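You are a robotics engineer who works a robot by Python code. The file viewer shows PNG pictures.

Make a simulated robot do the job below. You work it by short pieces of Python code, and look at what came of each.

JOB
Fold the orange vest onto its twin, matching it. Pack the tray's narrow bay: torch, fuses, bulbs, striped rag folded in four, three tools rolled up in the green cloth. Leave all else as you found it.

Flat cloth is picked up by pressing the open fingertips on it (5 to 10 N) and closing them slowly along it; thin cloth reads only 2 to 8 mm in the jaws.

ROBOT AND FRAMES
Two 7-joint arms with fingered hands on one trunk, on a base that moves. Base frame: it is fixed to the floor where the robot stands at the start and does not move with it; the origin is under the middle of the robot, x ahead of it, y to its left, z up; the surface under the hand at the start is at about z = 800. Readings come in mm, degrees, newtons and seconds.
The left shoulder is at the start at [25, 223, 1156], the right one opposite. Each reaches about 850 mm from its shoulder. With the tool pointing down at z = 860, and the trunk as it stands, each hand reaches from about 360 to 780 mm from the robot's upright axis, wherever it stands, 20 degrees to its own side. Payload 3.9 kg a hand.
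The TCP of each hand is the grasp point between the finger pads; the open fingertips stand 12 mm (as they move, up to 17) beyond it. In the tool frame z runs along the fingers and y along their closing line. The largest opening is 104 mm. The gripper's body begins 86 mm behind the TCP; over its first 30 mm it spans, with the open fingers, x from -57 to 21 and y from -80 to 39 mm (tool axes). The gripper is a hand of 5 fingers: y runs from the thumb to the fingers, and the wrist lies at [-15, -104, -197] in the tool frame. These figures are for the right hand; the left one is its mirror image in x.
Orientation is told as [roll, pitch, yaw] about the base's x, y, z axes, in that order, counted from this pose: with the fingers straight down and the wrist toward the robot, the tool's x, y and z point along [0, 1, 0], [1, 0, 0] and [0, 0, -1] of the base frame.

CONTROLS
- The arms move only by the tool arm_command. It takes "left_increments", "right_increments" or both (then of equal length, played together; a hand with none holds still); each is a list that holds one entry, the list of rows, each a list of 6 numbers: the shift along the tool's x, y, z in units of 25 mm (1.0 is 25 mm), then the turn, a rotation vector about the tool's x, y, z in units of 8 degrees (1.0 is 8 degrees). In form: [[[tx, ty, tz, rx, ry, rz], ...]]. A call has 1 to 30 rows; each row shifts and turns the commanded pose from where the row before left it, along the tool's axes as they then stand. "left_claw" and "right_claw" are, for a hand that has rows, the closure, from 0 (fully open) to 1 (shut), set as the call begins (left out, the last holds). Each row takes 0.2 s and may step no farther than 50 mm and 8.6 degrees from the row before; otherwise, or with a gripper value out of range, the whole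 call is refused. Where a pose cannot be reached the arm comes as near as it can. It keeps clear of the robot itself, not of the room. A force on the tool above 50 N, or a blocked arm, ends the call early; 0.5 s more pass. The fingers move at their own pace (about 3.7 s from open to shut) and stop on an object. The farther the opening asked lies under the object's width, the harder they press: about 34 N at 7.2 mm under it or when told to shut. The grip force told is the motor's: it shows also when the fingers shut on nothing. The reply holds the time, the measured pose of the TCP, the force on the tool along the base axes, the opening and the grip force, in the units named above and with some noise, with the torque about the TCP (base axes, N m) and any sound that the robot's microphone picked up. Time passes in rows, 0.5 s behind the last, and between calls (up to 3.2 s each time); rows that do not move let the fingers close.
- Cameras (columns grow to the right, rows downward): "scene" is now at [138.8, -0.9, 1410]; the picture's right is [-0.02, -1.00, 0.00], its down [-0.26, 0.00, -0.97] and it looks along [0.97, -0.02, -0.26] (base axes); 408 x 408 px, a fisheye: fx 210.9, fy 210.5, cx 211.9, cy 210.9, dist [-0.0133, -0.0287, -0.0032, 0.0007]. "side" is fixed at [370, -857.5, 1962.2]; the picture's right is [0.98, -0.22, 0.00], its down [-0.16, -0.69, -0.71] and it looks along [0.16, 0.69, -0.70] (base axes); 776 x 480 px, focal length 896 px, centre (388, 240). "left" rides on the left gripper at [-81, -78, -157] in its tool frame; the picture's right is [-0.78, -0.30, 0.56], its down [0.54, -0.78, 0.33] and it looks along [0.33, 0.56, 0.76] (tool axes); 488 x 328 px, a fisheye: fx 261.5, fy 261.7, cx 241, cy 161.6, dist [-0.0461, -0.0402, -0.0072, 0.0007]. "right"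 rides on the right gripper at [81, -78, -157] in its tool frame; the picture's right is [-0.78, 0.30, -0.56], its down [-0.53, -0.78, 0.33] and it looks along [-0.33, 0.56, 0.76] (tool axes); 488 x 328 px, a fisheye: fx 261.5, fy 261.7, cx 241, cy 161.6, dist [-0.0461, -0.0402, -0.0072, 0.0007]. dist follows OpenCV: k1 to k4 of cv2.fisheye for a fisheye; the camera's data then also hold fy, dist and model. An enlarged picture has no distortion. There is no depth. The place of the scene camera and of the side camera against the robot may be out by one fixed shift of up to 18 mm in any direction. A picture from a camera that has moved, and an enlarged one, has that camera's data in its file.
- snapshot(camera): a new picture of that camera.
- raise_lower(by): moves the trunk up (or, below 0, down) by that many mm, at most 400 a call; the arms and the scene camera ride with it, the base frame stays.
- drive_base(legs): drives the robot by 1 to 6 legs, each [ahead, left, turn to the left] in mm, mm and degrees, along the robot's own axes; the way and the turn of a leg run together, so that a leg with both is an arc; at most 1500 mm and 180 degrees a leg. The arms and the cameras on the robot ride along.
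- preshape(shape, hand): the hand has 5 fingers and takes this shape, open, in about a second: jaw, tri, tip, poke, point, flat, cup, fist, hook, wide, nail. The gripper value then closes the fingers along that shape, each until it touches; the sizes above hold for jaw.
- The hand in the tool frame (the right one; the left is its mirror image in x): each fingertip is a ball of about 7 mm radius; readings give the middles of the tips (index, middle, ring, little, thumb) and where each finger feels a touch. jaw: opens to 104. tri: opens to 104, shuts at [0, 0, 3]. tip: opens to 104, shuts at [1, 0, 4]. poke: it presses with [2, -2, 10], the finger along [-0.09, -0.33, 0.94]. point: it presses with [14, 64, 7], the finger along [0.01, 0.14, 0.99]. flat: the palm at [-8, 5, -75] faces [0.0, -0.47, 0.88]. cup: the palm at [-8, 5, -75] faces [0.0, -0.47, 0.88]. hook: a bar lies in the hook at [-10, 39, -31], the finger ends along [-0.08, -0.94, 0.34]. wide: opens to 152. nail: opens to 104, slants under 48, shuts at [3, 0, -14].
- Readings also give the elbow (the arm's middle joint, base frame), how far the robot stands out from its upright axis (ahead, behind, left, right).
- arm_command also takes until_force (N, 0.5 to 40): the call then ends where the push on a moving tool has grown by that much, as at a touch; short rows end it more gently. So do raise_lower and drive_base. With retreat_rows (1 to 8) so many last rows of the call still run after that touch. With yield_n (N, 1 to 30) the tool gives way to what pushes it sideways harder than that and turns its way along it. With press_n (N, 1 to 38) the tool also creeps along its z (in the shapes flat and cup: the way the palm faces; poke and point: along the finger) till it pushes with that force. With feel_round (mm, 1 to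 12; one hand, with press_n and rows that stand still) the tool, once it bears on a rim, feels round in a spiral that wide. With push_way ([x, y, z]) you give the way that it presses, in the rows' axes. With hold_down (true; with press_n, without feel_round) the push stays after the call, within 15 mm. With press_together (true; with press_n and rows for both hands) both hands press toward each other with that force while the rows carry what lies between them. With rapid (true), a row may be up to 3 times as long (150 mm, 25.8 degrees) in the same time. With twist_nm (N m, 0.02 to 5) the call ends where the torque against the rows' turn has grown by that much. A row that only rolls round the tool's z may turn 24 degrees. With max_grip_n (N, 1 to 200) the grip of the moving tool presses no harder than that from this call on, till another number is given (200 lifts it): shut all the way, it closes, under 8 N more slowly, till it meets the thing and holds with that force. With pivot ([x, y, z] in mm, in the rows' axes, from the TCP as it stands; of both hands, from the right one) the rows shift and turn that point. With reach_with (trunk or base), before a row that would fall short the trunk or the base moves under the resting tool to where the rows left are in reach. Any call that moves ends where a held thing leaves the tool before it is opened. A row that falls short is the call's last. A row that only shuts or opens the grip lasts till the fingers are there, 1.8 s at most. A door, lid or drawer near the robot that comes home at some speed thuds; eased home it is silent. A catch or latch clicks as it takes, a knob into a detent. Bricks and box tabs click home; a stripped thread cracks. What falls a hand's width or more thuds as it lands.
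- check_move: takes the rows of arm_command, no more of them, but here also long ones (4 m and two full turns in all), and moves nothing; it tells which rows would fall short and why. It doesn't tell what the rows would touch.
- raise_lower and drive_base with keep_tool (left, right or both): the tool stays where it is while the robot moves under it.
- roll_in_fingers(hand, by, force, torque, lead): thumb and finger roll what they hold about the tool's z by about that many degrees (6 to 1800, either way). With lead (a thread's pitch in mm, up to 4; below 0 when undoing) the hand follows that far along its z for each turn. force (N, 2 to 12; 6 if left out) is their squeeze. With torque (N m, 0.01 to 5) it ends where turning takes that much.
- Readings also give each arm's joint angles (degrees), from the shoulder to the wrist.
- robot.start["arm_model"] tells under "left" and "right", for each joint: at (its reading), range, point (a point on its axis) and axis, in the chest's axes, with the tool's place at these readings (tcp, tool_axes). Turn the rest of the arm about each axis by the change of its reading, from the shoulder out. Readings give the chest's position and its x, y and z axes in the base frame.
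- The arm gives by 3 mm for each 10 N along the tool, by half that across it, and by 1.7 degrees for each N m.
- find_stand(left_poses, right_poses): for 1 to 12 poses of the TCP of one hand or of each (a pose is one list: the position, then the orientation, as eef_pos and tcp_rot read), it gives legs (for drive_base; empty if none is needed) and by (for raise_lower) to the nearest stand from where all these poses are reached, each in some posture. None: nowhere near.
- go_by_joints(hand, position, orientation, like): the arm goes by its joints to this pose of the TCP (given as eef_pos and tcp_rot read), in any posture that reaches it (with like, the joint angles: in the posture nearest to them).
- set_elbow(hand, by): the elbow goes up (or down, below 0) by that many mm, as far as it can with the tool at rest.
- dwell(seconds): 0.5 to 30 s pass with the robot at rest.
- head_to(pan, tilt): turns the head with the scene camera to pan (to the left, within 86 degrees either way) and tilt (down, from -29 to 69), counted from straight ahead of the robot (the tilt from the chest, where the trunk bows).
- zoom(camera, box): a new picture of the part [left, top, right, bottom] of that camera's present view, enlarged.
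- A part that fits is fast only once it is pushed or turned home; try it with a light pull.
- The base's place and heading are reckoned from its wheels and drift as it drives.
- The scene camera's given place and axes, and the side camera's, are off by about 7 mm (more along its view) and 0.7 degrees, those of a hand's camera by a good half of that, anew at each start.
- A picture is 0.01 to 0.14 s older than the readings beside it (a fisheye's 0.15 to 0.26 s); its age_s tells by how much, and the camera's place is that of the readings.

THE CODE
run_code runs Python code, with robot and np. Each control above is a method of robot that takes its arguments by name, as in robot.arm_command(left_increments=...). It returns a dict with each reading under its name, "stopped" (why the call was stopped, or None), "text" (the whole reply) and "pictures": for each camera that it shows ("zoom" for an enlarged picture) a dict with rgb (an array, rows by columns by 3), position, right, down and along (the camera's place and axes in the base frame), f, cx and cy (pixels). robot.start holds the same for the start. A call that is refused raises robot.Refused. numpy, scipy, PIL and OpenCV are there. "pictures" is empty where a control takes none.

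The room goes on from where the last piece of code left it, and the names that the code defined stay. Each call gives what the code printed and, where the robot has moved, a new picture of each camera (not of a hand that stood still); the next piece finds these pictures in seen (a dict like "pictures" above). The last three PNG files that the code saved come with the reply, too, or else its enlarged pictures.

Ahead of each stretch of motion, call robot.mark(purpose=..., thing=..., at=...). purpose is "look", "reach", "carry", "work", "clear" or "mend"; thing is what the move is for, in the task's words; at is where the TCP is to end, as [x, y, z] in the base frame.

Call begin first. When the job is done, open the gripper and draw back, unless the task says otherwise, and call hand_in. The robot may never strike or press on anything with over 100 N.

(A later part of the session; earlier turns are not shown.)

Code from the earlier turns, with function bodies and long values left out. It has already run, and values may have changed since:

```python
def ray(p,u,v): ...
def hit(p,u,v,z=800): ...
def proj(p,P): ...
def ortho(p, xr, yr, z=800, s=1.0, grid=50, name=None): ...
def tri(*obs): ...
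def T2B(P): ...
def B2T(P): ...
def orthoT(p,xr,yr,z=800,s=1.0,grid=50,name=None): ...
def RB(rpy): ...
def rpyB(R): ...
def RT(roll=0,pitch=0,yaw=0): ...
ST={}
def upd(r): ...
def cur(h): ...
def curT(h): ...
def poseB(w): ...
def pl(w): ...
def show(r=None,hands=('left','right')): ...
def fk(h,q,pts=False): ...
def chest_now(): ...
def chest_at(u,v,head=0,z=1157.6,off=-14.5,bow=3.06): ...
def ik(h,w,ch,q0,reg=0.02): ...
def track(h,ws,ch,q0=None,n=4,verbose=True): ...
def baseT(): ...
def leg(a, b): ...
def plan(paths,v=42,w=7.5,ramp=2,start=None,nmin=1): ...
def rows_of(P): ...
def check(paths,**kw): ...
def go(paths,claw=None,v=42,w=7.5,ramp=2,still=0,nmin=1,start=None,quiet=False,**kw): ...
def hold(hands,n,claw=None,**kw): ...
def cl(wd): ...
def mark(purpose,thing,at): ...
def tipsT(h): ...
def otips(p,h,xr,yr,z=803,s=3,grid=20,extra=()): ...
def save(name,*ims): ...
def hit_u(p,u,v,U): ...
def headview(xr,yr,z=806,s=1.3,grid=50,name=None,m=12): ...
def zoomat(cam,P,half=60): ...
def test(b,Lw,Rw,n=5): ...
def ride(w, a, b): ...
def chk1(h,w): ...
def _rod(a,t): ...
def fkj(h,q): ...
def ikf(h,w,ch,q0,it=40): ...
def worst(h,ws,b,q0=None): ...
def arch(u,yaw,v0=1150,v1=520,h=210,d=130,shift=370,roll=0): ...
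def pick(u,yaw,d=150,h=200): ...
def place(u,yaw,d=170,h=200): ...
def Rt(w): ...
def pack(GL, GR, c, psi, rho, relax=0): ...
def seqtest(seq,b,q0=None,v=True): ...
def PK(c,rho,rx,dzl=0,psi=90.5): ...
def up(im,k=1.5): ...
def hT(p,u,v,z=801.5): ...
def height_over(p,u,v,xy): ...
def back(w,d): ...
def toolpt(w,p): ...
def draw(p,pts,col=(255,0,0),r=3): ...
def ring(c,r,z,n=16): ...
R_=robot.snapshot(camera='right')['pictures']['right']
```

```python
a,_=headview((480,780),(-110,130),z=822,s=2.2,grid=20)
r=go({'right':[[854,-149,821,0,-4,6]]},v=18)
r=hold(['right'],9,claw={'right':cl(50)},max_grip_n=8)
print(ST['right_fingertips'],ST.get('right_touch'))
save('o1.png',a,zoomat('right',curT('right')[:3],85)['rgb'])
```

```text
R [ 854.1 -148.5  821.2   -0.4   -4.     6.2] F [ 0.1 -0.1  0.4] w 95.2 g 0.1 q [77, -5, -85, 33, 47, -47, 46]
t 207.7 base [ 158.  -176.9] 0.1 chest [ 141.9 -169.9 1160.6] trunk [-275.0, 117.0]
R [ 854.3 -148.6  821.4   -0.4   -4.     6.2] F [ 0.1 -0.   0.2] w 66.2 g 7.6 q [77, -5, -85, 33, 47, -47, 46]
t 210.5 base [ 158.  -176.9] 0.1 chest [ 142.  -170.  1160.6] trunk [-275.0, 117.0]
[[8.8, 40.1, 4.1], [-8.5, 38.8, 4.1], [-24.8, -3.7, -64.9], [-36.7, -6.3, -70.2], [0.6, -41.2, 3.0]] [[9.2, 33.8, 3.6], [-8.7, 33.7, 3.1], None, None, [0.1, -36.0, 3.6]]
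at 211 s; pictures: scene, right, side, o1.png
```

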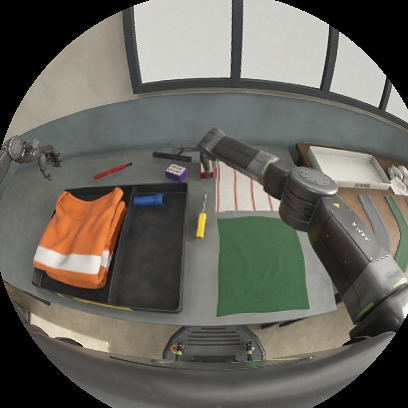

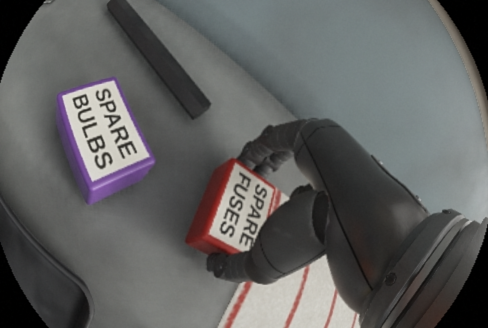

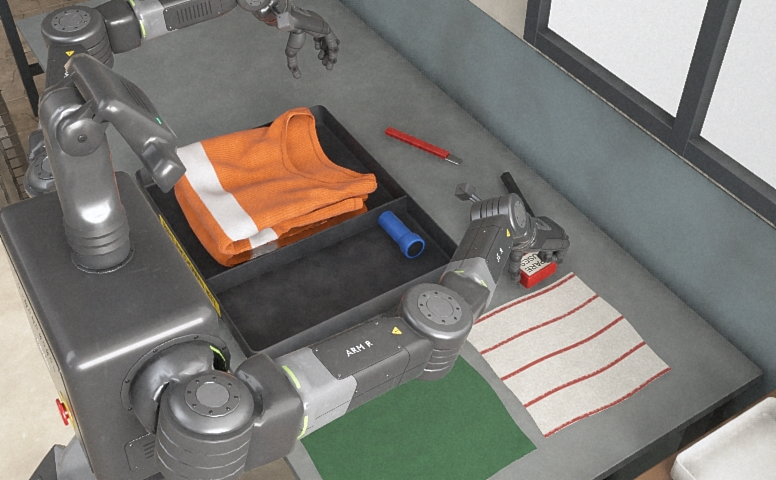

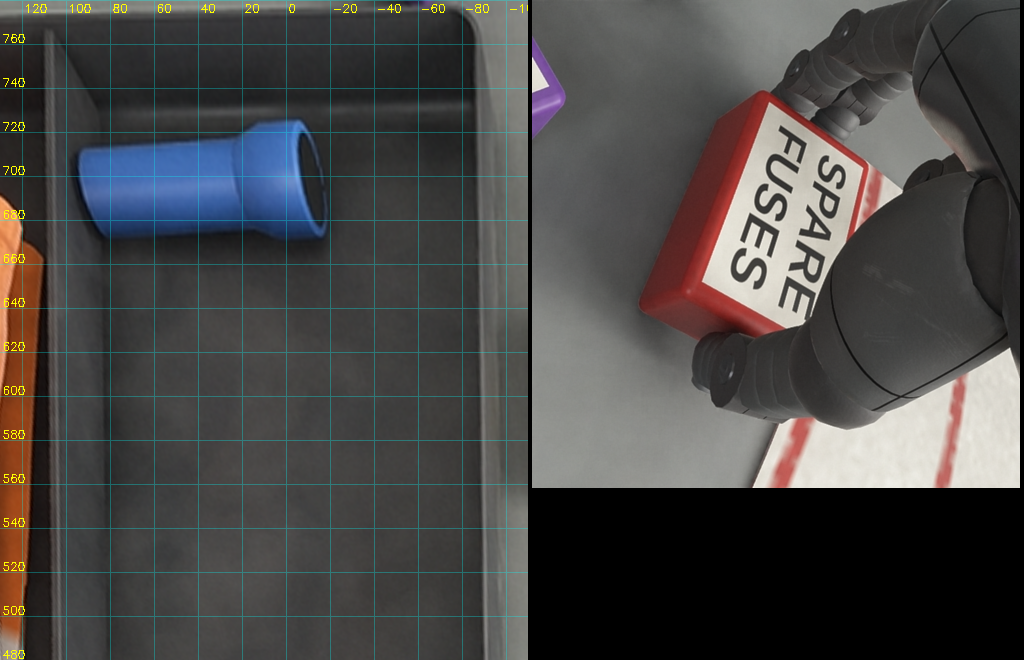

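```python
paths={'right':[[848,-145,875,0,-4,6],[730,-40,905,0,-4,3],[624,58,885,0,-4,0],[620,64,838,0,-4,0]]}
check(paths)
mark('carry','spare fuses box into the narrow bay',[620,64,824])
r=go(paths,v=34)
r=go({'right':[[620,64,818,0,-4,0]]},v=4,ramp=0,until_force=2.5)
```

```text
12 rows; every row is in reach
right fingertips at the last pose, as now bent (base frame): [[602.0, 279.0, 838.0], [607.0, 261.0, 837.0], [567.0, 231.0, 903.0], [568.0, 219.0, 908.0], [529.0, 245.0, 833.0]]
R [619.6  64.3 837.8   0.1  -4.2   0. ] F [ 0.   0.  -0.3] w 66.2 g 8.2 q [74, -22, -93, 62, 31, -84, 90]
t 213.9 base [ 158.  -176.9] 0.1 chest [ 141.3 -169.  1160.1] trunk [-275.0, 117.0]
STOPPED: stopped in row 5 (right hand): the force on the tool changed by as much as was asked; the commanded pose now lies on the row's line, as far along as the tool got
R [619.7  65.1 825.1   0.1  -4.2   0. ] F [0.  0.  0.3] w 66.2 g 8.1 q [72, -23, -94, 61, 30, -82, 90]
t 215.5 base [ 158.  -176.9] 0.1 chest [ 141.4 -169.  1159.5] trunk [-275.0, 116.0]
at 215 s; pictures: scene, right, side
```

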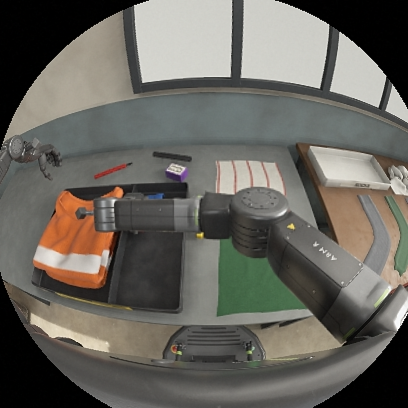

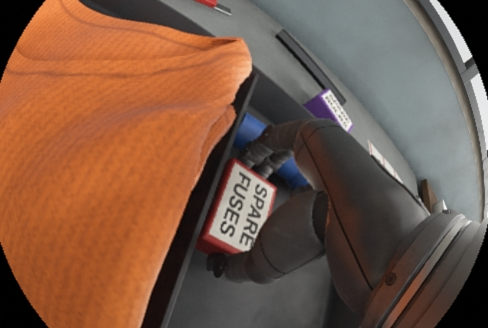

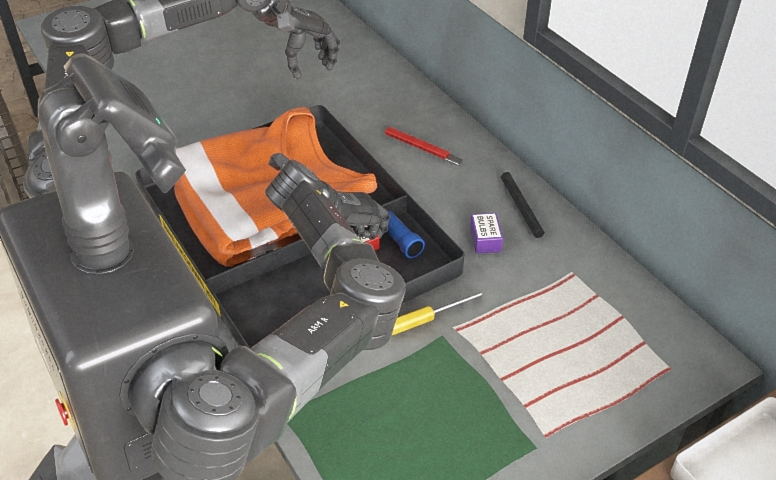

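```python
mark('clear','let go of the spare fuses box',[640,20,900])
r=hold(['right'],3,claw={'right':cl(73)})
r=go({'right':[[619,63,865,0,-4,0],[640,-20,915,0,-4,0],[760,-380,930,0,-6,0]]},v=42,quiet=True)
r=upd(robot.preshape(shape='tri',hand='left'))
paths={'left':[[790,150,975,0,-2,-12],[831,-39,872,0,-3,-26]]}
track('left',[curT('left')]+paths['left']+[[831,-39,822,0,-3,-26],[700,0,900,0,-3,-10],[540,45,826,0,-3,0]],chest_now())
check(paths)
mark('reach','spare bulbs box',[831,-39,822])
r=go(paths,claw={'left':cl(70)})
L_=robot.snapshot(camera='left')['pictures']['left']
a,_=headview((440,780),(-110,130),z=830,s=1.6,grid=20)
save('o1.png',otips(L_,'left',(750,920),(-130,50),z=834),a)
```

```text
R [619.7  64.  824.7   0.1  -4.2   0. ] F [-0.  -0.1  0.1] w 73.4 g 0.1 q [72, -22, -94, 61, 30, -82, 90]
t 217.0 base [ 158.  -176.9] 0.1 chest [ 141.4 -169.  1159.5] trunk [-275.0, 116.0]
l [700.  360.8 989.7   0.1  -0.1   0. ] err 0 0 [ 105   73 -102   74   93  -54    0] elbow [ 293.  358. 1180.] wrist [ 595.  375. 1187.]
l [790. 150. 975.   0.  -2. -12.] err 0 0 [ 102   51 -103   75   87  -48   16] elbow [ 400.  291. 1189.] wrist [ 684.  188. 1169.]
l [831. -39. 872.   0.  -3. -26.] err 0 0 [  89   26 -103   61   85  -37   14] elbow [ 482.  176. 1136.] wrist [ 735.   25. 1064.]
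l [831. -39. 822.   0.  -3. -26.] err 0 0 [  84   24 -103   57   84  -32   13] elbow [ 483.  165. 1108.] wrist [ 735.   25. 1014.]
l [700.   0. 900.   0.  -3. -10.] err 0 0 [  93   47 -102  105   51  -55   63] elbow [ 418.  276. 1154.] wrist [ 590.   35. 1092.]
l [540.  45. 826.   0.  -3.   0.] err 0 0 [  79   63 -108  134   21  -68   90] elbow [ 338.  334. 1112.] wrist [ 425.   60. 1018.]
13 rows; every row is in reach
left fingertips at the last pose, as now bent (base frame): [[857.0, 210.0, 872.0], [861.0, 228.0, 871.0], [793.0, 253.0, 926.0], [793.0, 264.0, 932.0], [741.0, 235.0, 868.0]]
L [831.8 -38.8 871.9   0.   -3.  -25.8] F [ 0.3 -0.2  0.1] w 72.5 g 0.1 q [89, 26, -102, 62, 83, -37, 15]
t 225.9 base [ 158.  -176.9] 0.1 chest [ 142.5 -173.5 1160.5] trunk [-275.0, 116.0]
at 226 s; pictures: scene, right, left, side, o1.png
```

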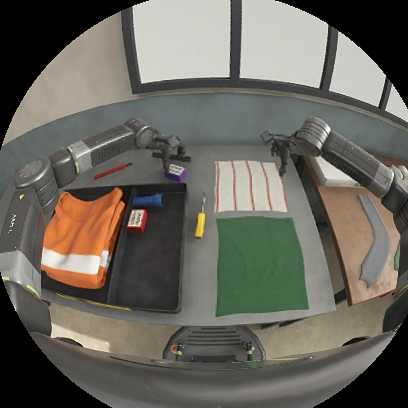

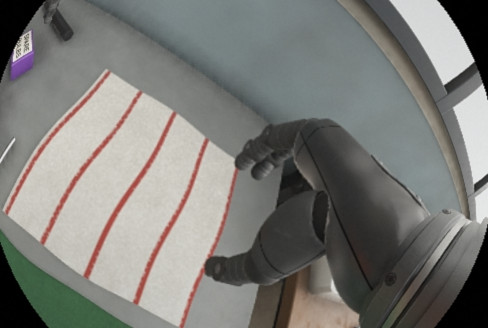

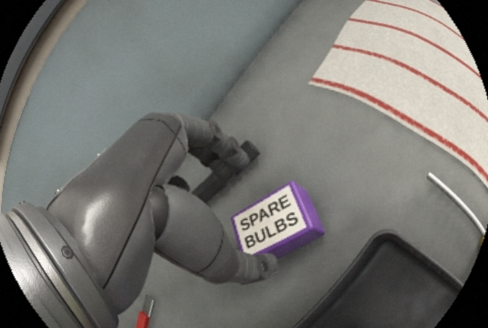

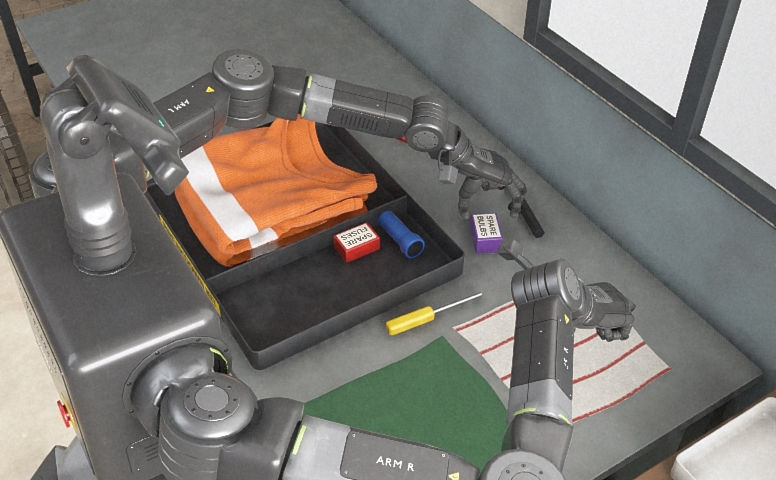

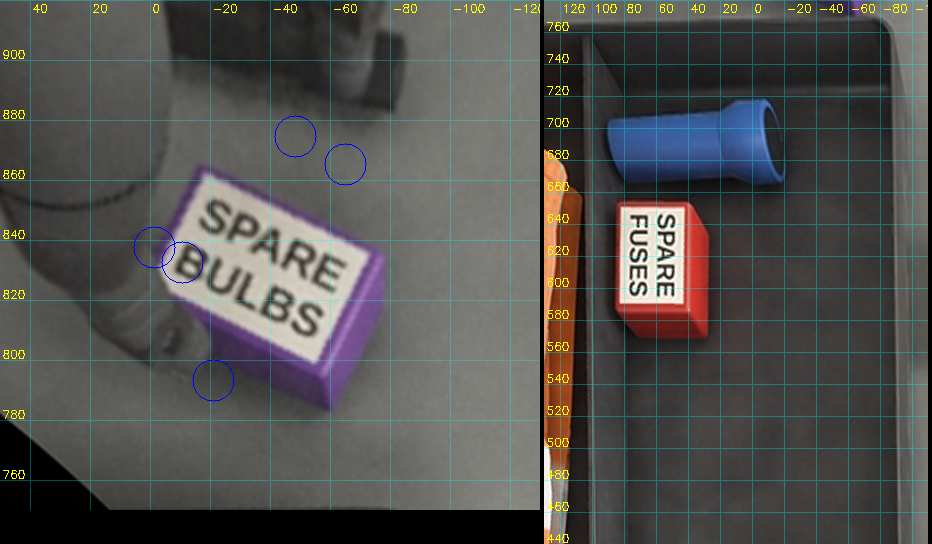

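```python
r=go({'left':[[830.5,-37.5,823,0,-3,-26]]},v=18,quiet=True)
r=hold(['left'],9,claw={'left':cl(28)},max_grip_n=8)
print(ST['left_fingertips'],ST.get('left_touch'))
assert 38<ST['left_gripper_width']<50
paths={'left':[[826,-36,880,0,-3,-26],[690,0,915,0,-3,-12],[548,42,890,0,-3,0],[541,45,840,0,-3,0]]}
check(paths)
mark('carry','spare bulbs box into the narrow bay',[541,45,826])
r=go(paths,v=34)
r=go({'left':[[541,45,820,0,-3,0]]},v=4,ramp=0,until_force=2.5)
```

```text
L [830.7 -37.3 822.6  -0.1  -2.9 -26.2] F [ 0.2 -0.6  0.1] w 41.9 g 8.0 q [84, 24, -103, 58, 84, -32, 13]
t 230.0 base [ 158.  -176.9] 0.1 chest [ 142.6 -173.5 1160.6] trunk [-275.0, 116.0]
[[-8.4, 26.3, 4.4], [8.0, 26.9, 4.1], [25.5, -4.7, -64.8], [36.8, -6.1, -69.5], [0.1, -31.2, 3.7]] [[-8.6, 22.6, 4.6], [8.1, 22.0, 3.8], None, None, [0.2, -25.5, 2.1]]
12 rows; every row is in reach
left fingertips at the last pose, as now bent (base frame): [[527.0, 214.0, 837.0], [522.0, 230.0, 837.0], [482.0, 234.0, 904.0], [477.0, 245.0, 909.0], [469.0, 204.0, 835.0]]
L [541.3  44.1 840.2   0.3  -3.2   0. ] F [ 0.4 -0.6 -0.4] w 41.9 g 8.3 q [88, 62, -115, 136, 24, -68, 93]
t 234.3 base [ 158.  -176.9] 0.1 chest [ 141.4 -172.7 1159.6] trunk [-275.0, 116.0]
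STOPPED: stopped in row 4 (left hand): the force on the tool changed by as much as was asked; the commanded pose now lies on the row's line, as far along as the tool got
L [540.7  44.2 832.   -0.2  -3.2   0. ] F [-0.1 -0.5  0.2] w 42.1 g 8.2 q [86, 62, -115, 135, 22, -67, 93]
t 235.7 base [ 158.  -176.9] 0.1 chest [ 141.3 -172.8 1159.5] trunk [-274.0, 117.0]
at 236 s; pictures: scene, left, side
```

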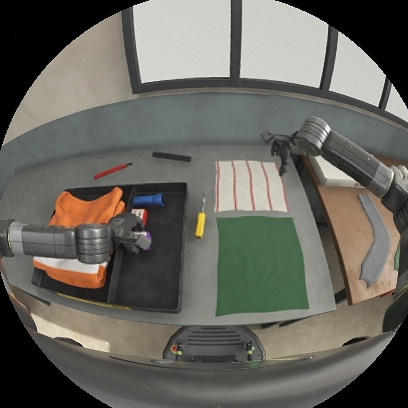

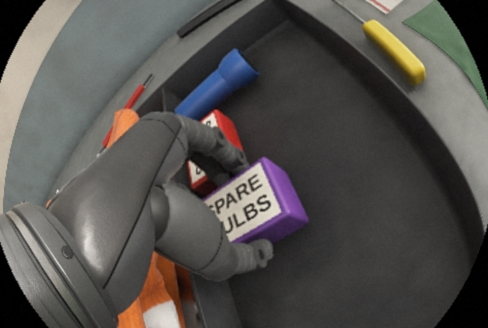

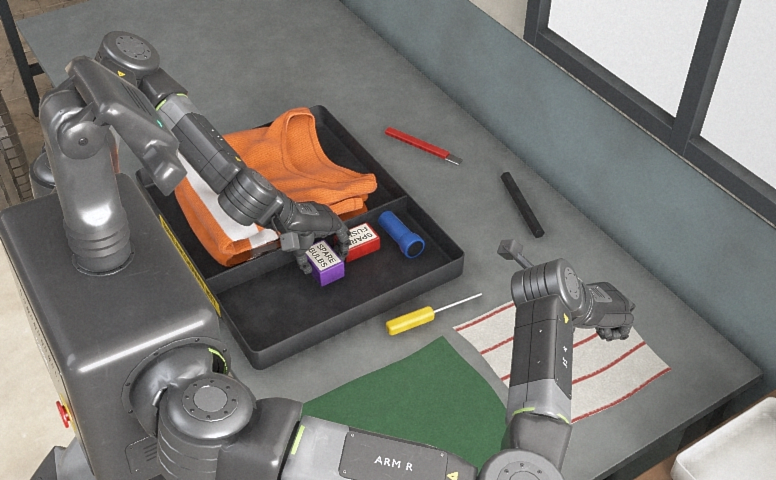

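```python
print(ST['left_fingertips'],ST.get('left_touch'),ST['left_moment'])
save('o1.png',zoomat('side',[545,50,830],36)['rgb'],zoomat('left',curT('left')[:3],75)['rgb'])
save('o2.png',up(zoomat('scene',[545,60,830],28)['rgb']))
```

```text
[[-8.4, 26.3, 4.4], [9.8, 26.0, 3.9], [24.9, -4.5, -65.7], [36.8, -6.1, -69.5], [0.3, -32.2, 2.8]] [[-8.9, 22.2, 4.5], [9.8, 22.0, 4.2], None, None, [0.8, -26.5, 3.8]] [0.06, 0.05, 0.03]
at 236 s; pictures: o1.png, o2.png
```

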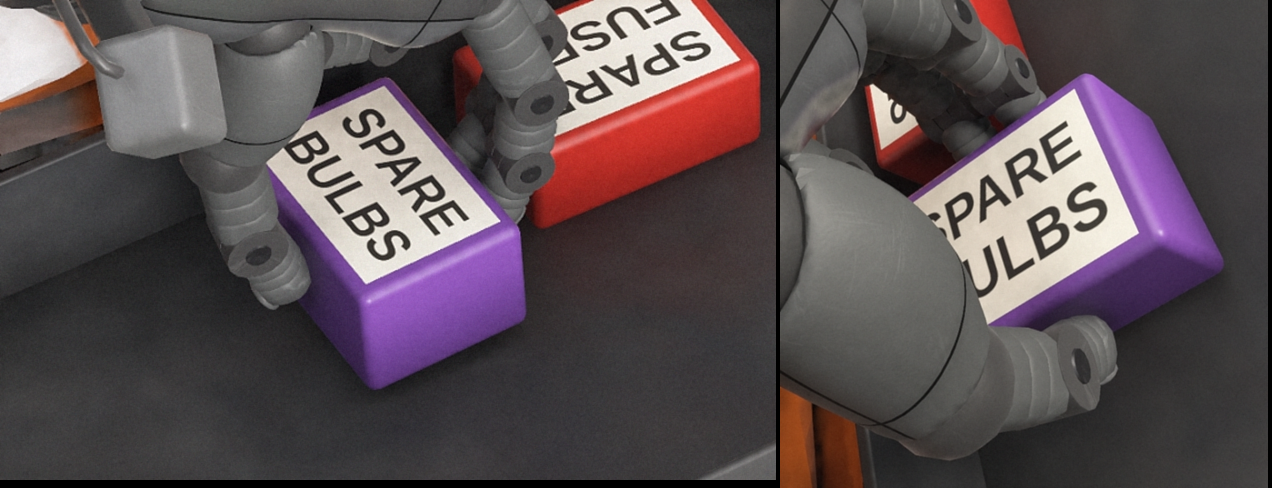

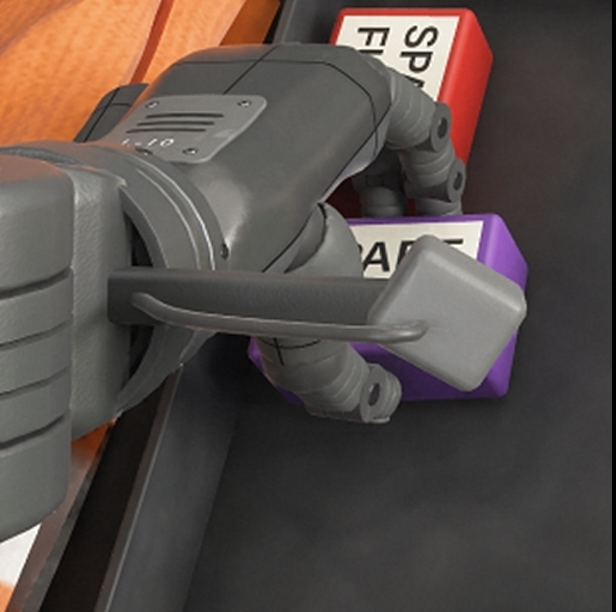

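```python
r=go({'left':[[534,44,831.5,0,-3,0],[533,44,821,0,-3,0]]},v=4,ramp=0,until_force=2.5)
```

```text
STOPPED: stopped in row 5 (left hand): the force on the tool changed by as much as was asked; the commanded pose now lies on the row's line, as far along as the tool got
L [533.5  44.3 827.    0.2  -3.    0. ] F [ 0.1 -1.   1.2] w 42.6 g 8.5 q [85, 62, -115, 136, 21, -68, 94]
t 237.3 base [ 158.  -176.9] 0.1 chest [ 141.3 -172.8 1159.5] trunk [-274.0, 117.0]
at 237 s; pictures: scene, left, side
```

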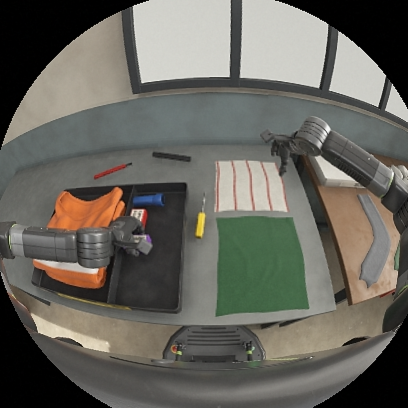

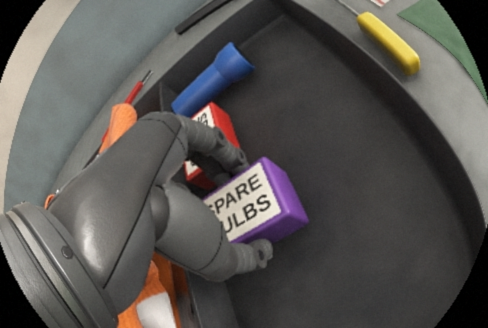

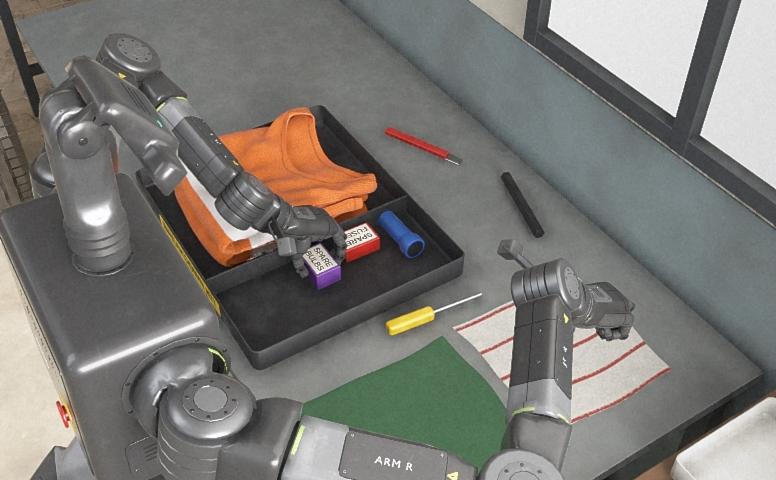

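```python
mark('clear','let go of the spare bulbs box',[545,30,900])
r=hold(['left'],3,claw={'left':cl(52)})
r=go({'left':[[533,44,870,0,-3,0],[560,10,905,0,-3,-2]]},v=26,quiet=True)
a,_=headview((640,950),(-460,-150),z=803,s=2.2,grid=20)
R_=robot.snapshot(camera='right')['pictures']['right']
b=orthoT(R_,(640,950),(-460,-150),z=803,s=2.2,grid=20)
save('o1.png',a,b)
```

```text
L [533.7  44.4 826.7   0.2  -3.    0. ] F [-0.  -0.7  0.3] w 51.5 g 0.2 q [85, 62, -115, 136, 20, -68, 94]
t 239.0 base [ 158.  -176.9] 0.1 chest [ 141.3 -172.8 1159.6] trunk [-274.0, 117.0]
at 241 s; pictures: scene, left, side, o1.png
```

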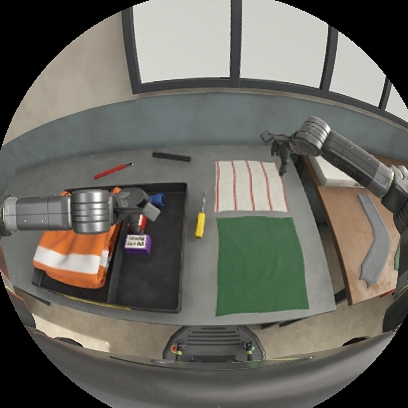

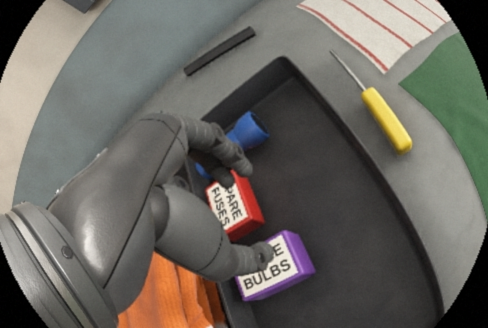

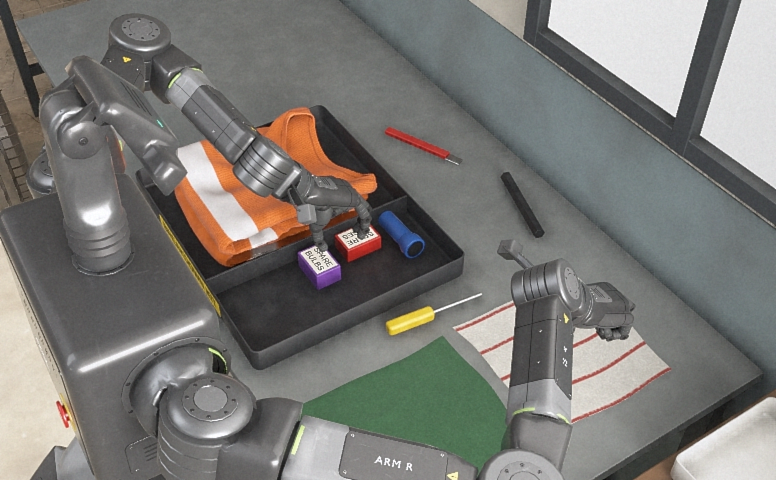

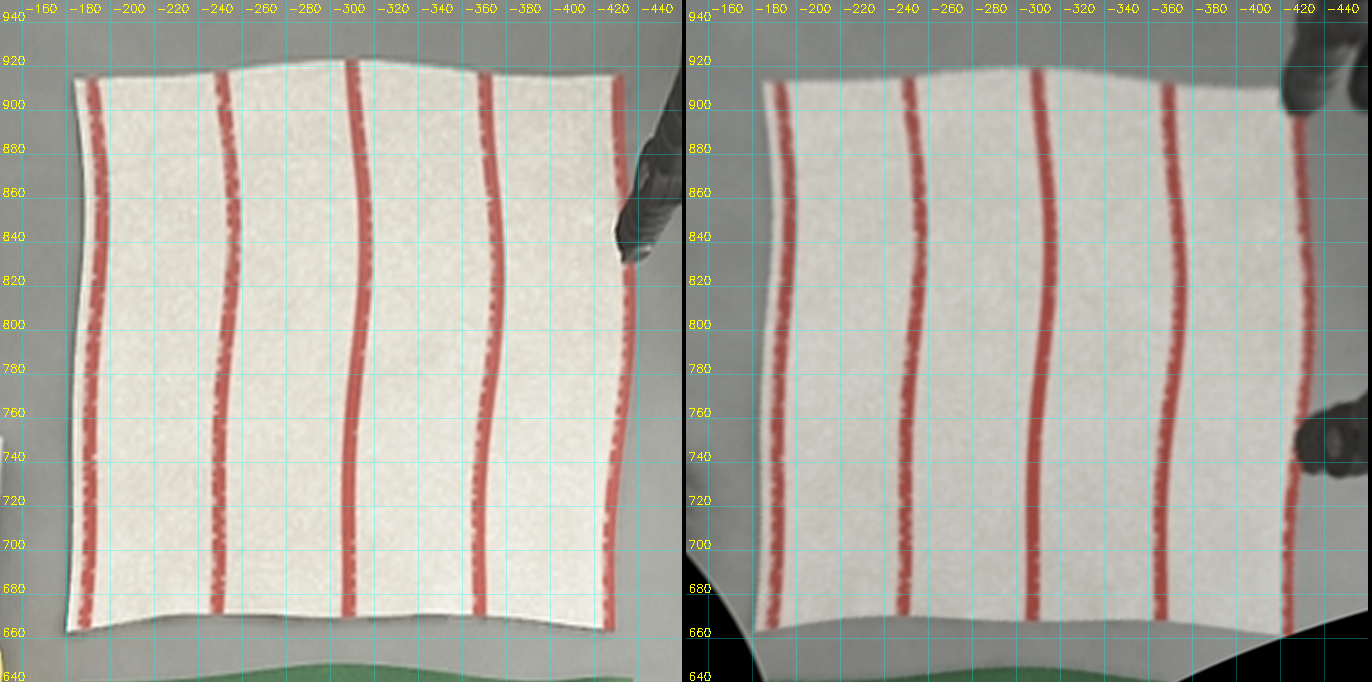

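```python
paths={'left':[[720,-150,900,0,-1,-8],[789,-207,826,0,0,-10]],'right':[[778,-412,885,0,-2,8],[789,-414,826,0,0,10]]}
check(paths)
mark('reach','striped rag, middle of its side edges',[789,-414,814])
r=go(paths,claw={'left':cl(40),'right':cl(40)},v=36,max_grip_n=25)
r=hold(['left','right'],7,press_n=7)
print(tipsT('left'),tipsT('right'))
mark('work','pinch the striped rag along its middle',[789,-414,814])
r=hold(['left','right'],9,claw={'left':1,'right':1},press_n=7)
save('o1.png',zoomat('side',[790,-310,810],75)['rgb'])
```

```text
11 rows; every row is in reach
left fingertips at the last pose, as now bent (base frame): [[847.0, 49.0, 822.0], [845.0, 67.0, 822.0], [803.0, 77.0, 882.0], [801.0, 88.0, 888.0], [780.0, 48.0, 823.0]]
right fingertips at the last pose, as now bent (base frame): [[913.0, -113.0, 822.0], [922.0, -128.0, 822.0], [885.0, -167.0, 882.0], [890.0, -178.0, 888.0], [840.0, -163.0, 823.0]]
L [ 789.2 -208.5  825.9   -0.1    0.    -9.8] F [ 0.2 -0.3  0.3] w 40.7 g 0.1 q [84, 4, -102, 58, 56, -52, 61]
R [ 789.4 -413.4  826.1    0.2   -0.2   10.1] F [-0.1 -0.2 -0.2] w 40.2 g 0.1 q [73, 41, -81, 75, 58, -48, 32]
t 244.9 base [ 158.  -176.9] 0.1 chest [ 142.7 -174.5 1160.1] trunk [-274.0, 117.0]
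L [ 788.9 -208.2  810.9   -0.1   -0.3   -9.8] F [-0.1  0.   8.5] w 41.2 g 0.0 q [82, 3, -102, 56, 55, -50, 61]
R [ 788.9 -412.3  812.8    0.3   -0.3   10.1] F [-0.2  0.2  7.6] w 40.9 g 0.1 q [71, 40, -81, 73, 57, -47, 32]
t 246.7 base [ 158.  -176.9] 0.1 chest [ 140.5 -174.  1160.3] trunk [-274.0, 117.0]
[[ 813.5 -222.   806.8]
 [ 816.2 -203.5  807.7]
 [ 786.8 -182.7  865.5]
 [ 786.8 -170.2  872.1]
 [ 761.7 -203.4  807.1]] [[ 814.8 -398.9  809.2]
 [ 817.2 -417.7  808.6]
 [ 786.1 -438.8  867.6]
 [ 786.5 -449.8  874.6]
 [ 761.9 -417.8  809.3]]
L [ 788.3 -211.2  811.6    0.    -0.2  -10.1] F [-0.2 -4.3  6.7] w 0.0 g 25.5 q [82, 3, -102, 56, 55, -50, 61]
R [ 789.3 -409.8  813.9    0.3   -0.2   10.2] F [-0.5  3.9  6.8] w 0.0 g 25.3 q [72, 40, -81, 73, 57, -47, 32]
t 250.7 base [ 158.  -176.9] 0.1 chest [ 140.6 -174.2 1160.1] trunk [-274.0, 117.0]
at 251 s; pictures: scene, right, left, side, o1.png
```

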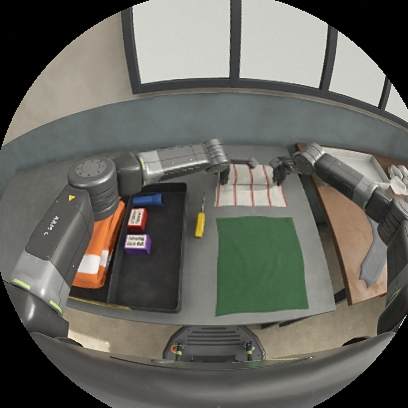

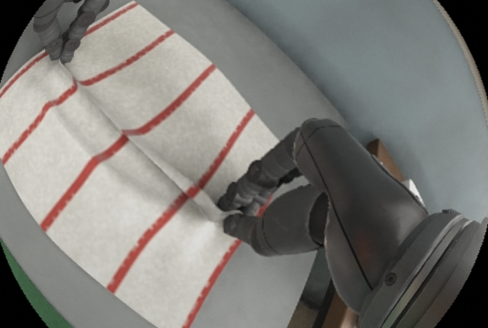

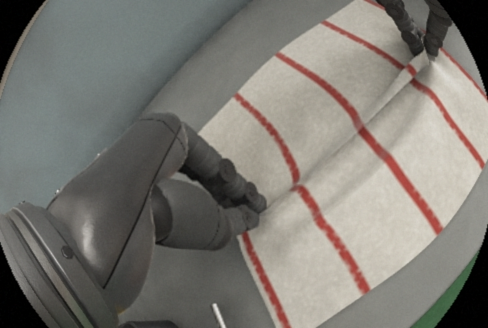

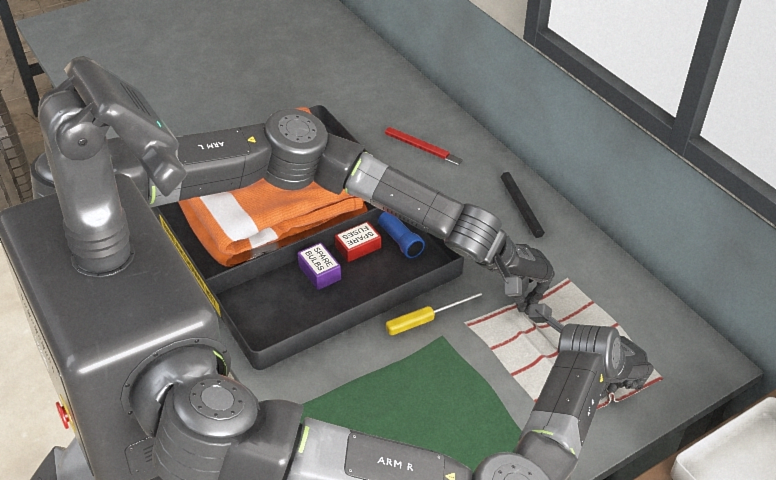

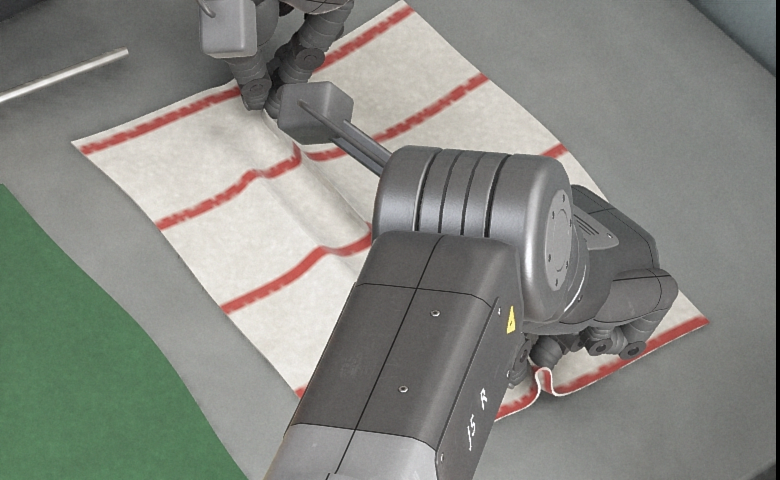

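```python
mark('work','fold the striped rag in half',[700,-408,820])
L0,R0_=curT('left'),curT('right')
paths={'left':[L0+[2,-2,40,0,-2,0],L0+[28,-3,128,0,-10,0]],'right':[R0_+[2,2,39,0,-2,0],R0_+[28,3,126,0,-10,0]]}
check(paths,v=20)
r=go(paths,v=20)
save('o1.png',zoomat('side',[810,-310,870],75)['rgb'],zoomat('scene',[810,-310,880],45)['rgb'])
```

```text
9 rows; every row is in reach
left fingertips at the last pose, as now bent (base frame): [[843.0, 50.0, 932.0], [844.0, 68.0, 932.0], [823.0, 81.0, 999.0], [818.0, 93.0, 1004.0], [836.0, 59.0, 931.0]]
right fingertips at the last pose, as now bent (base frame): [[902.0, -120.0, 931.0], [913.0, -134.0, 931.0], [902.0, -159.0, 999.0], [907.0, -169.0, 1004.0], [899.0, -134.0, 930.0]]
L [ 817.4 -211.8  935.8    0.4   -9.8  -10.2] F [ 0.6 -2.4  0. ] w 0.0 g 25.0 q [92, 7, -98, 65, 51, -55, 64]
R [ 817.8 -409.3  935.6    0.1   -9.9   10. ] F [ 0.1  2.  -0.2] w 0.0 g 25.0 q [80, 44, -77, 80, 56, -51, 34]
t 253.0 base [ 158.  -176.9] 0.1 chest [ 142.7 -174.5 1160.5] trunk [-274.0, 117.0]
at 254 s; pictures: scene, right, left, side, o1.png
```

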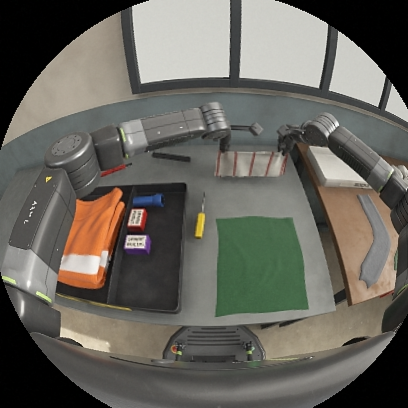

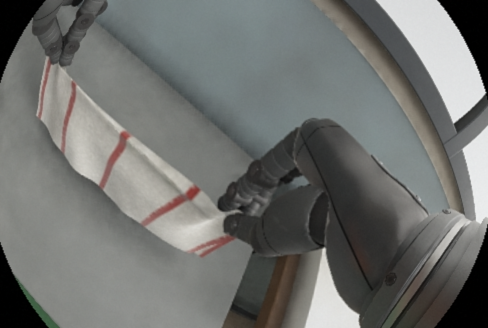

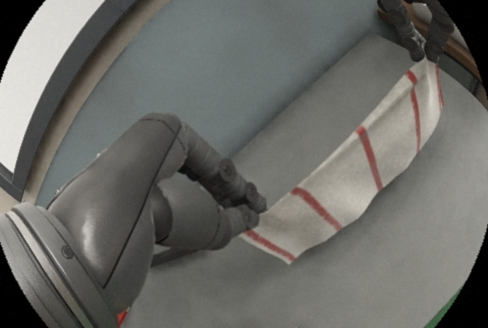

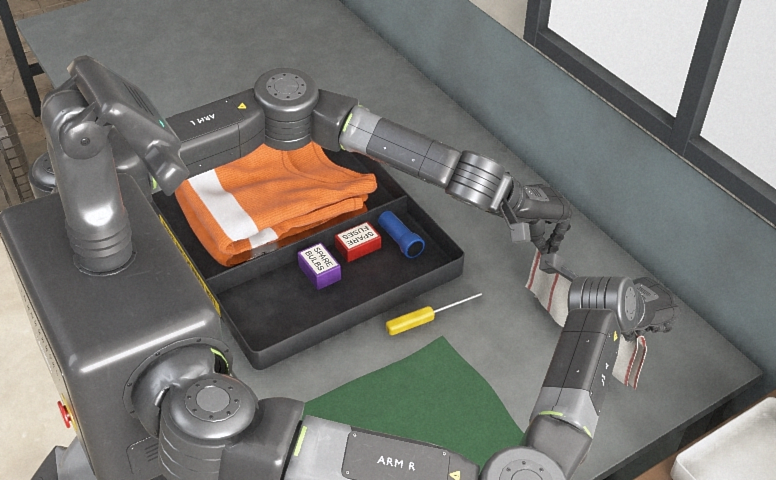

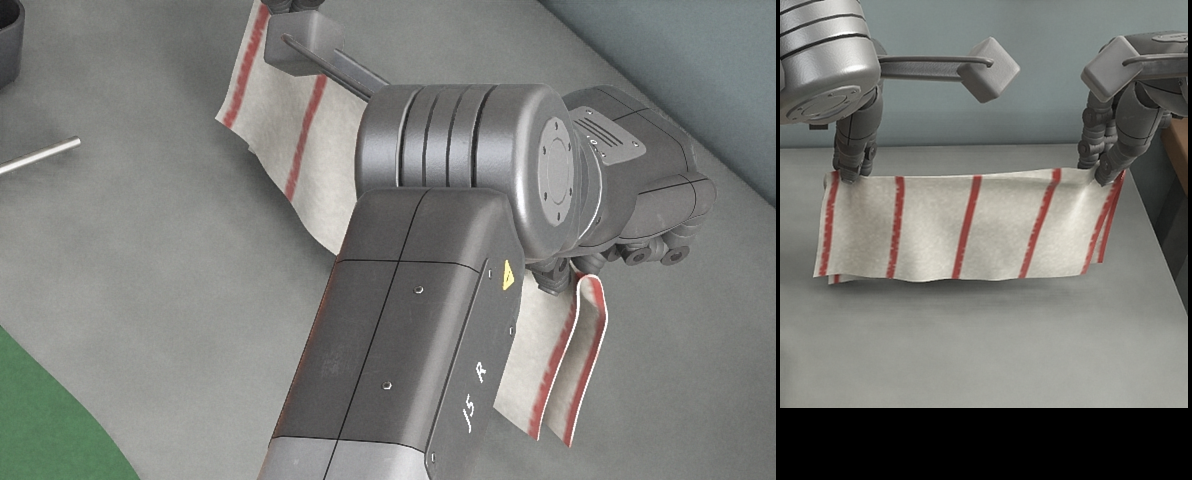

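```python
zsl=zoomat('side',[810,-200,850],30); zhl=zoomat('scene',[810,-195,850],17)
zsr=zoomat('side',[815,-430,850],30); zhr=zoomat('scene',[815,-425,850],17)
save('o1.png',zsl['rgb'],zhl['rgb']); save('o2.png',zsr['rgb'],zhr['rgb'])
```

```text
at 255 s; pictures: o1.png, o2.png
```

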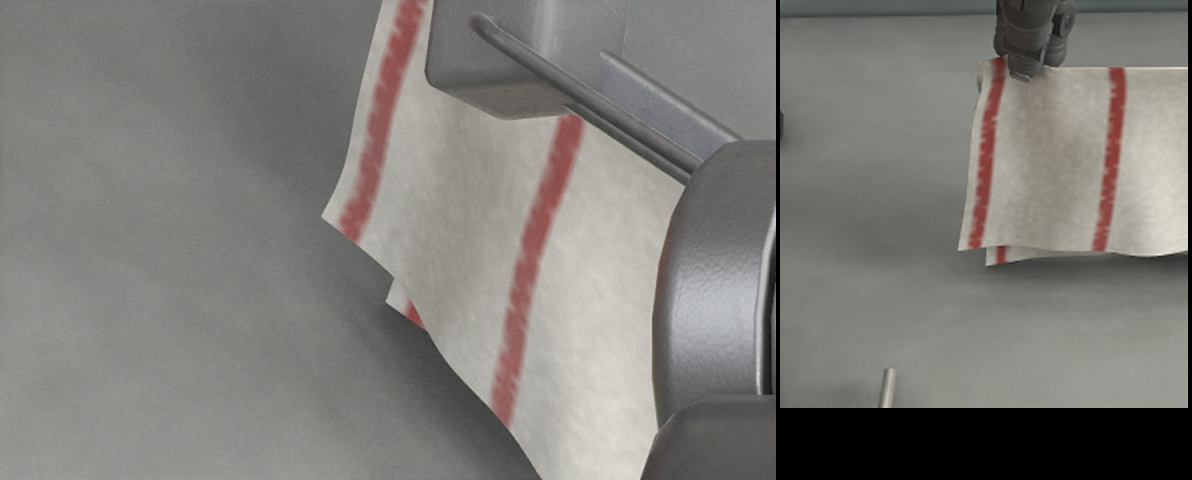

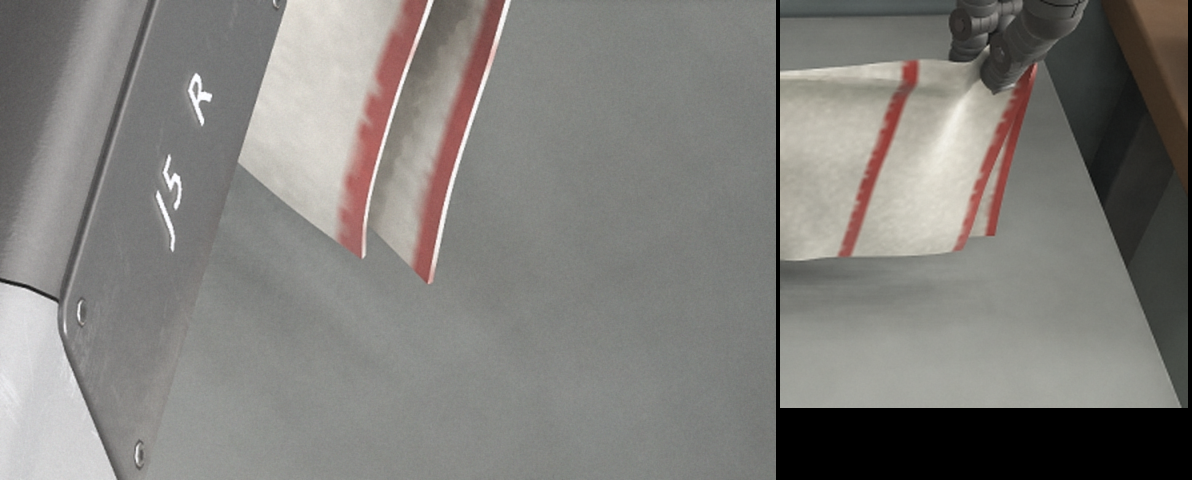

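```python
for n,a,b in [('L near',(zsl,321,216),(zhl,959-780,250)),('L far',(zsl,386,301),(zhl,987-780,266)),('R near',(zsr,363,259),(zhr,961-780,250)),('R far',(zsr,430,284),(zhr,995-780,235))]:
    X,e=tri(a,b); print(n,B2T(X),e)
```

```text
L near [ 807.6 -179.9  833.4] [5.3 5.3]
L far [ 816.6 -193.9  814.4] [5.4 5.4]
R near [ 817.1 -422.6  828.5] [4. 4.]
R far [ 818.9 -437.2  836.6] [3.9 3.9]
at 255 s; pictures: none, as the robot has not moved
```

```python
def two(u,z,p): return [u,-213,z,0,p,-10],[u,-408,z,0,p,10]
S_=[two(740,946,-5),two(668,940,0),two(686,913,2),two(725,884,6),two(760,847,10),two(779,820,12)]
paths={'left':[s[0] for s in S_],'right':[s[1] for s in S_]}
check(paths,v=22)
r=go(paths,v=22)
a,_=headview((630,850),(-460,-150),z=805,s=2.2,grid=20)
save('o1.png',a,zoomat('side',[740,-310,810],75)['rgb'])
```

```text
17 rows; every row is in reach
left fingertips at the last pose, as now bent (base frame): [[807.0, 36.0, 816.0], [807.0, 54.0, 815.0], [812.0, 72.0, 884.0], [809.0, 83.0, 889.0], [801.0, 45.0, 817.0]]
right fingertips at the last pose, as now bent (base frame): [[865.0, -131.0, 815.0], [875.0, -146.0, 814.0], [888.0, -158.0, 885.0], [894.0, -168.0, 890.0], [861.0, -146.0, 817.0]]
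L [ 778.9 -213.6  818.4   -0.4   11.8  -10. ] F [ 0.1 -1.3  0.6] w 0.0 g 25.3 q [83, -2, -97, 44, 70, -58, 43]
R [ 778.8 -407.5  820.     0.1   12.    10. ] F [0.2 1.1 0.3] w 0.0 g 24.9 q [76, 35, -81, 65, 68, -60, 23]
t 258.6 base [ 158.  -176.9] 0.1 chest [ 143.1 -174.5 1158.9] trunk [-274.0, 117.0]
at 259 s; pictures: scene, right, left, side, o1.png
```

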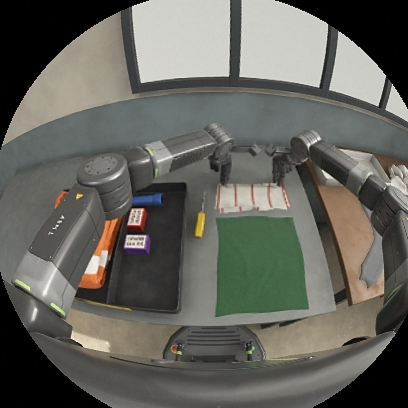

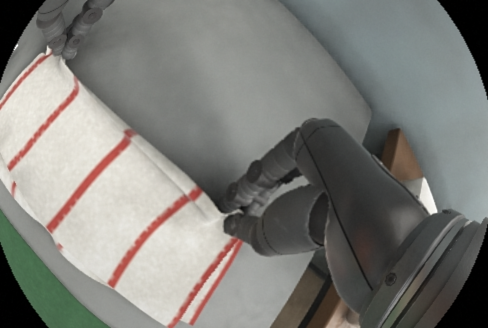

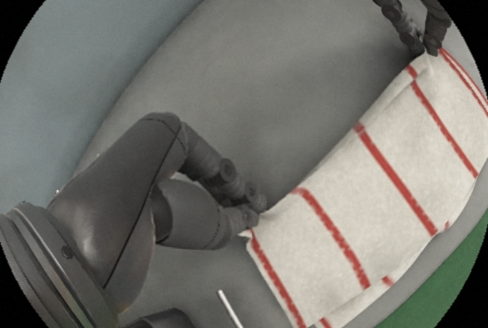

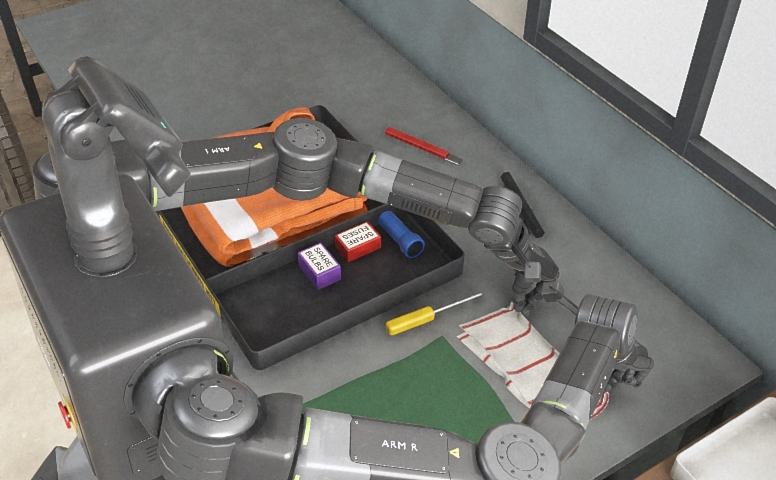

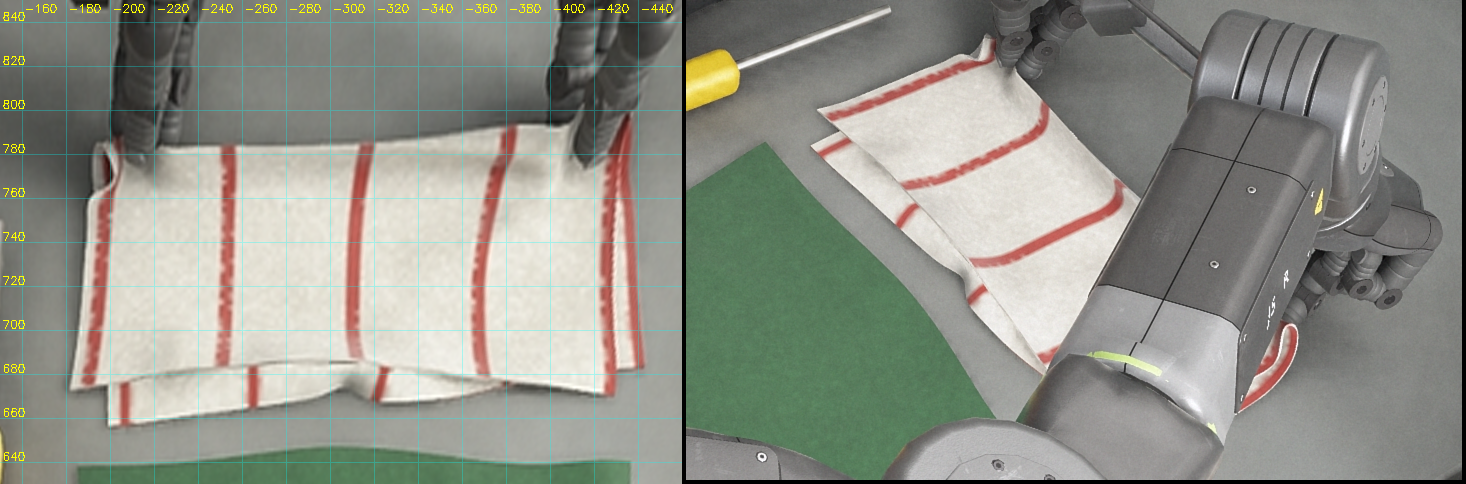

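```python
mark('clear','let go of the striped rag',[800,-400,860])
r=go({'left':[[794,-214,819,0,6,-10]],'right':[[794,-407,820,0,6,10]]},claw={'left':cl(34),'right':cl(34)},v=14,ramp=0,nmin=7,quiet=True)
mark('reach','striped rag, middle of the strip',[735,-311,814])
paths={'left':[[806,-212,850,0,0,-8],[800,-30,940,0,0,5],[820,240,950,0,-8,20]],'right':[[806,-405,850,0,0,14],[770,-360,875,0,0,50],[735,-311,860,0,0,88]]}
check(paths)
r=go(paths,claw={'right':cl(44)})
a,_=headview((630,850),(-460,-150),z=805,s=2.2,grid=20)
R_=robot.snapshot(camera='right')['pictures']['right']
save('o1.png',a,otips(R_,'right',(630,850),(-460,-150),z=805,s=2.2))
```

```text
15 rows; every row is in reach
left fingertips at the last pose, as now bent (base frame): [[726.0, 496.0, 947.0], [715.0, 511.0, 947.0], [674.0, 499.0, 1001.0], [665.0, 507.0, 1008.0], [683.0, 473.0, 941.0]]
right fingertips at the last pose, as now bent (base frame): [[780.0, -41.0, 856.0], [797.0, -36.0, 856.0], [821.0, -61.0, 916.0], [832.0, -59.0, 922.0], [802.0, -85.0, 857.0]]
L [820.6 240.1 947.5  -0.2  -8.   19.7] F [ 0.4 -0.6  0.1] w 35.6 g 0.0 q [90, 51, -91, 72, 55, -54, 52]
R [ 734.4 -310.8  860.3   -0.2   -0.1   88. ] F [ 0.3 -0.1  0.1] w 42.6 g 0.1 q [74, 28, -70, 58, 104, -73, -67]
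t 264.4 base [ 158.  -176.9] 0.1 chest [ 142.7 -172.1 1159.5] trunk [-274.0, 117.0]
at 264 s; pictures: scene, right, left, side, o1.png
```

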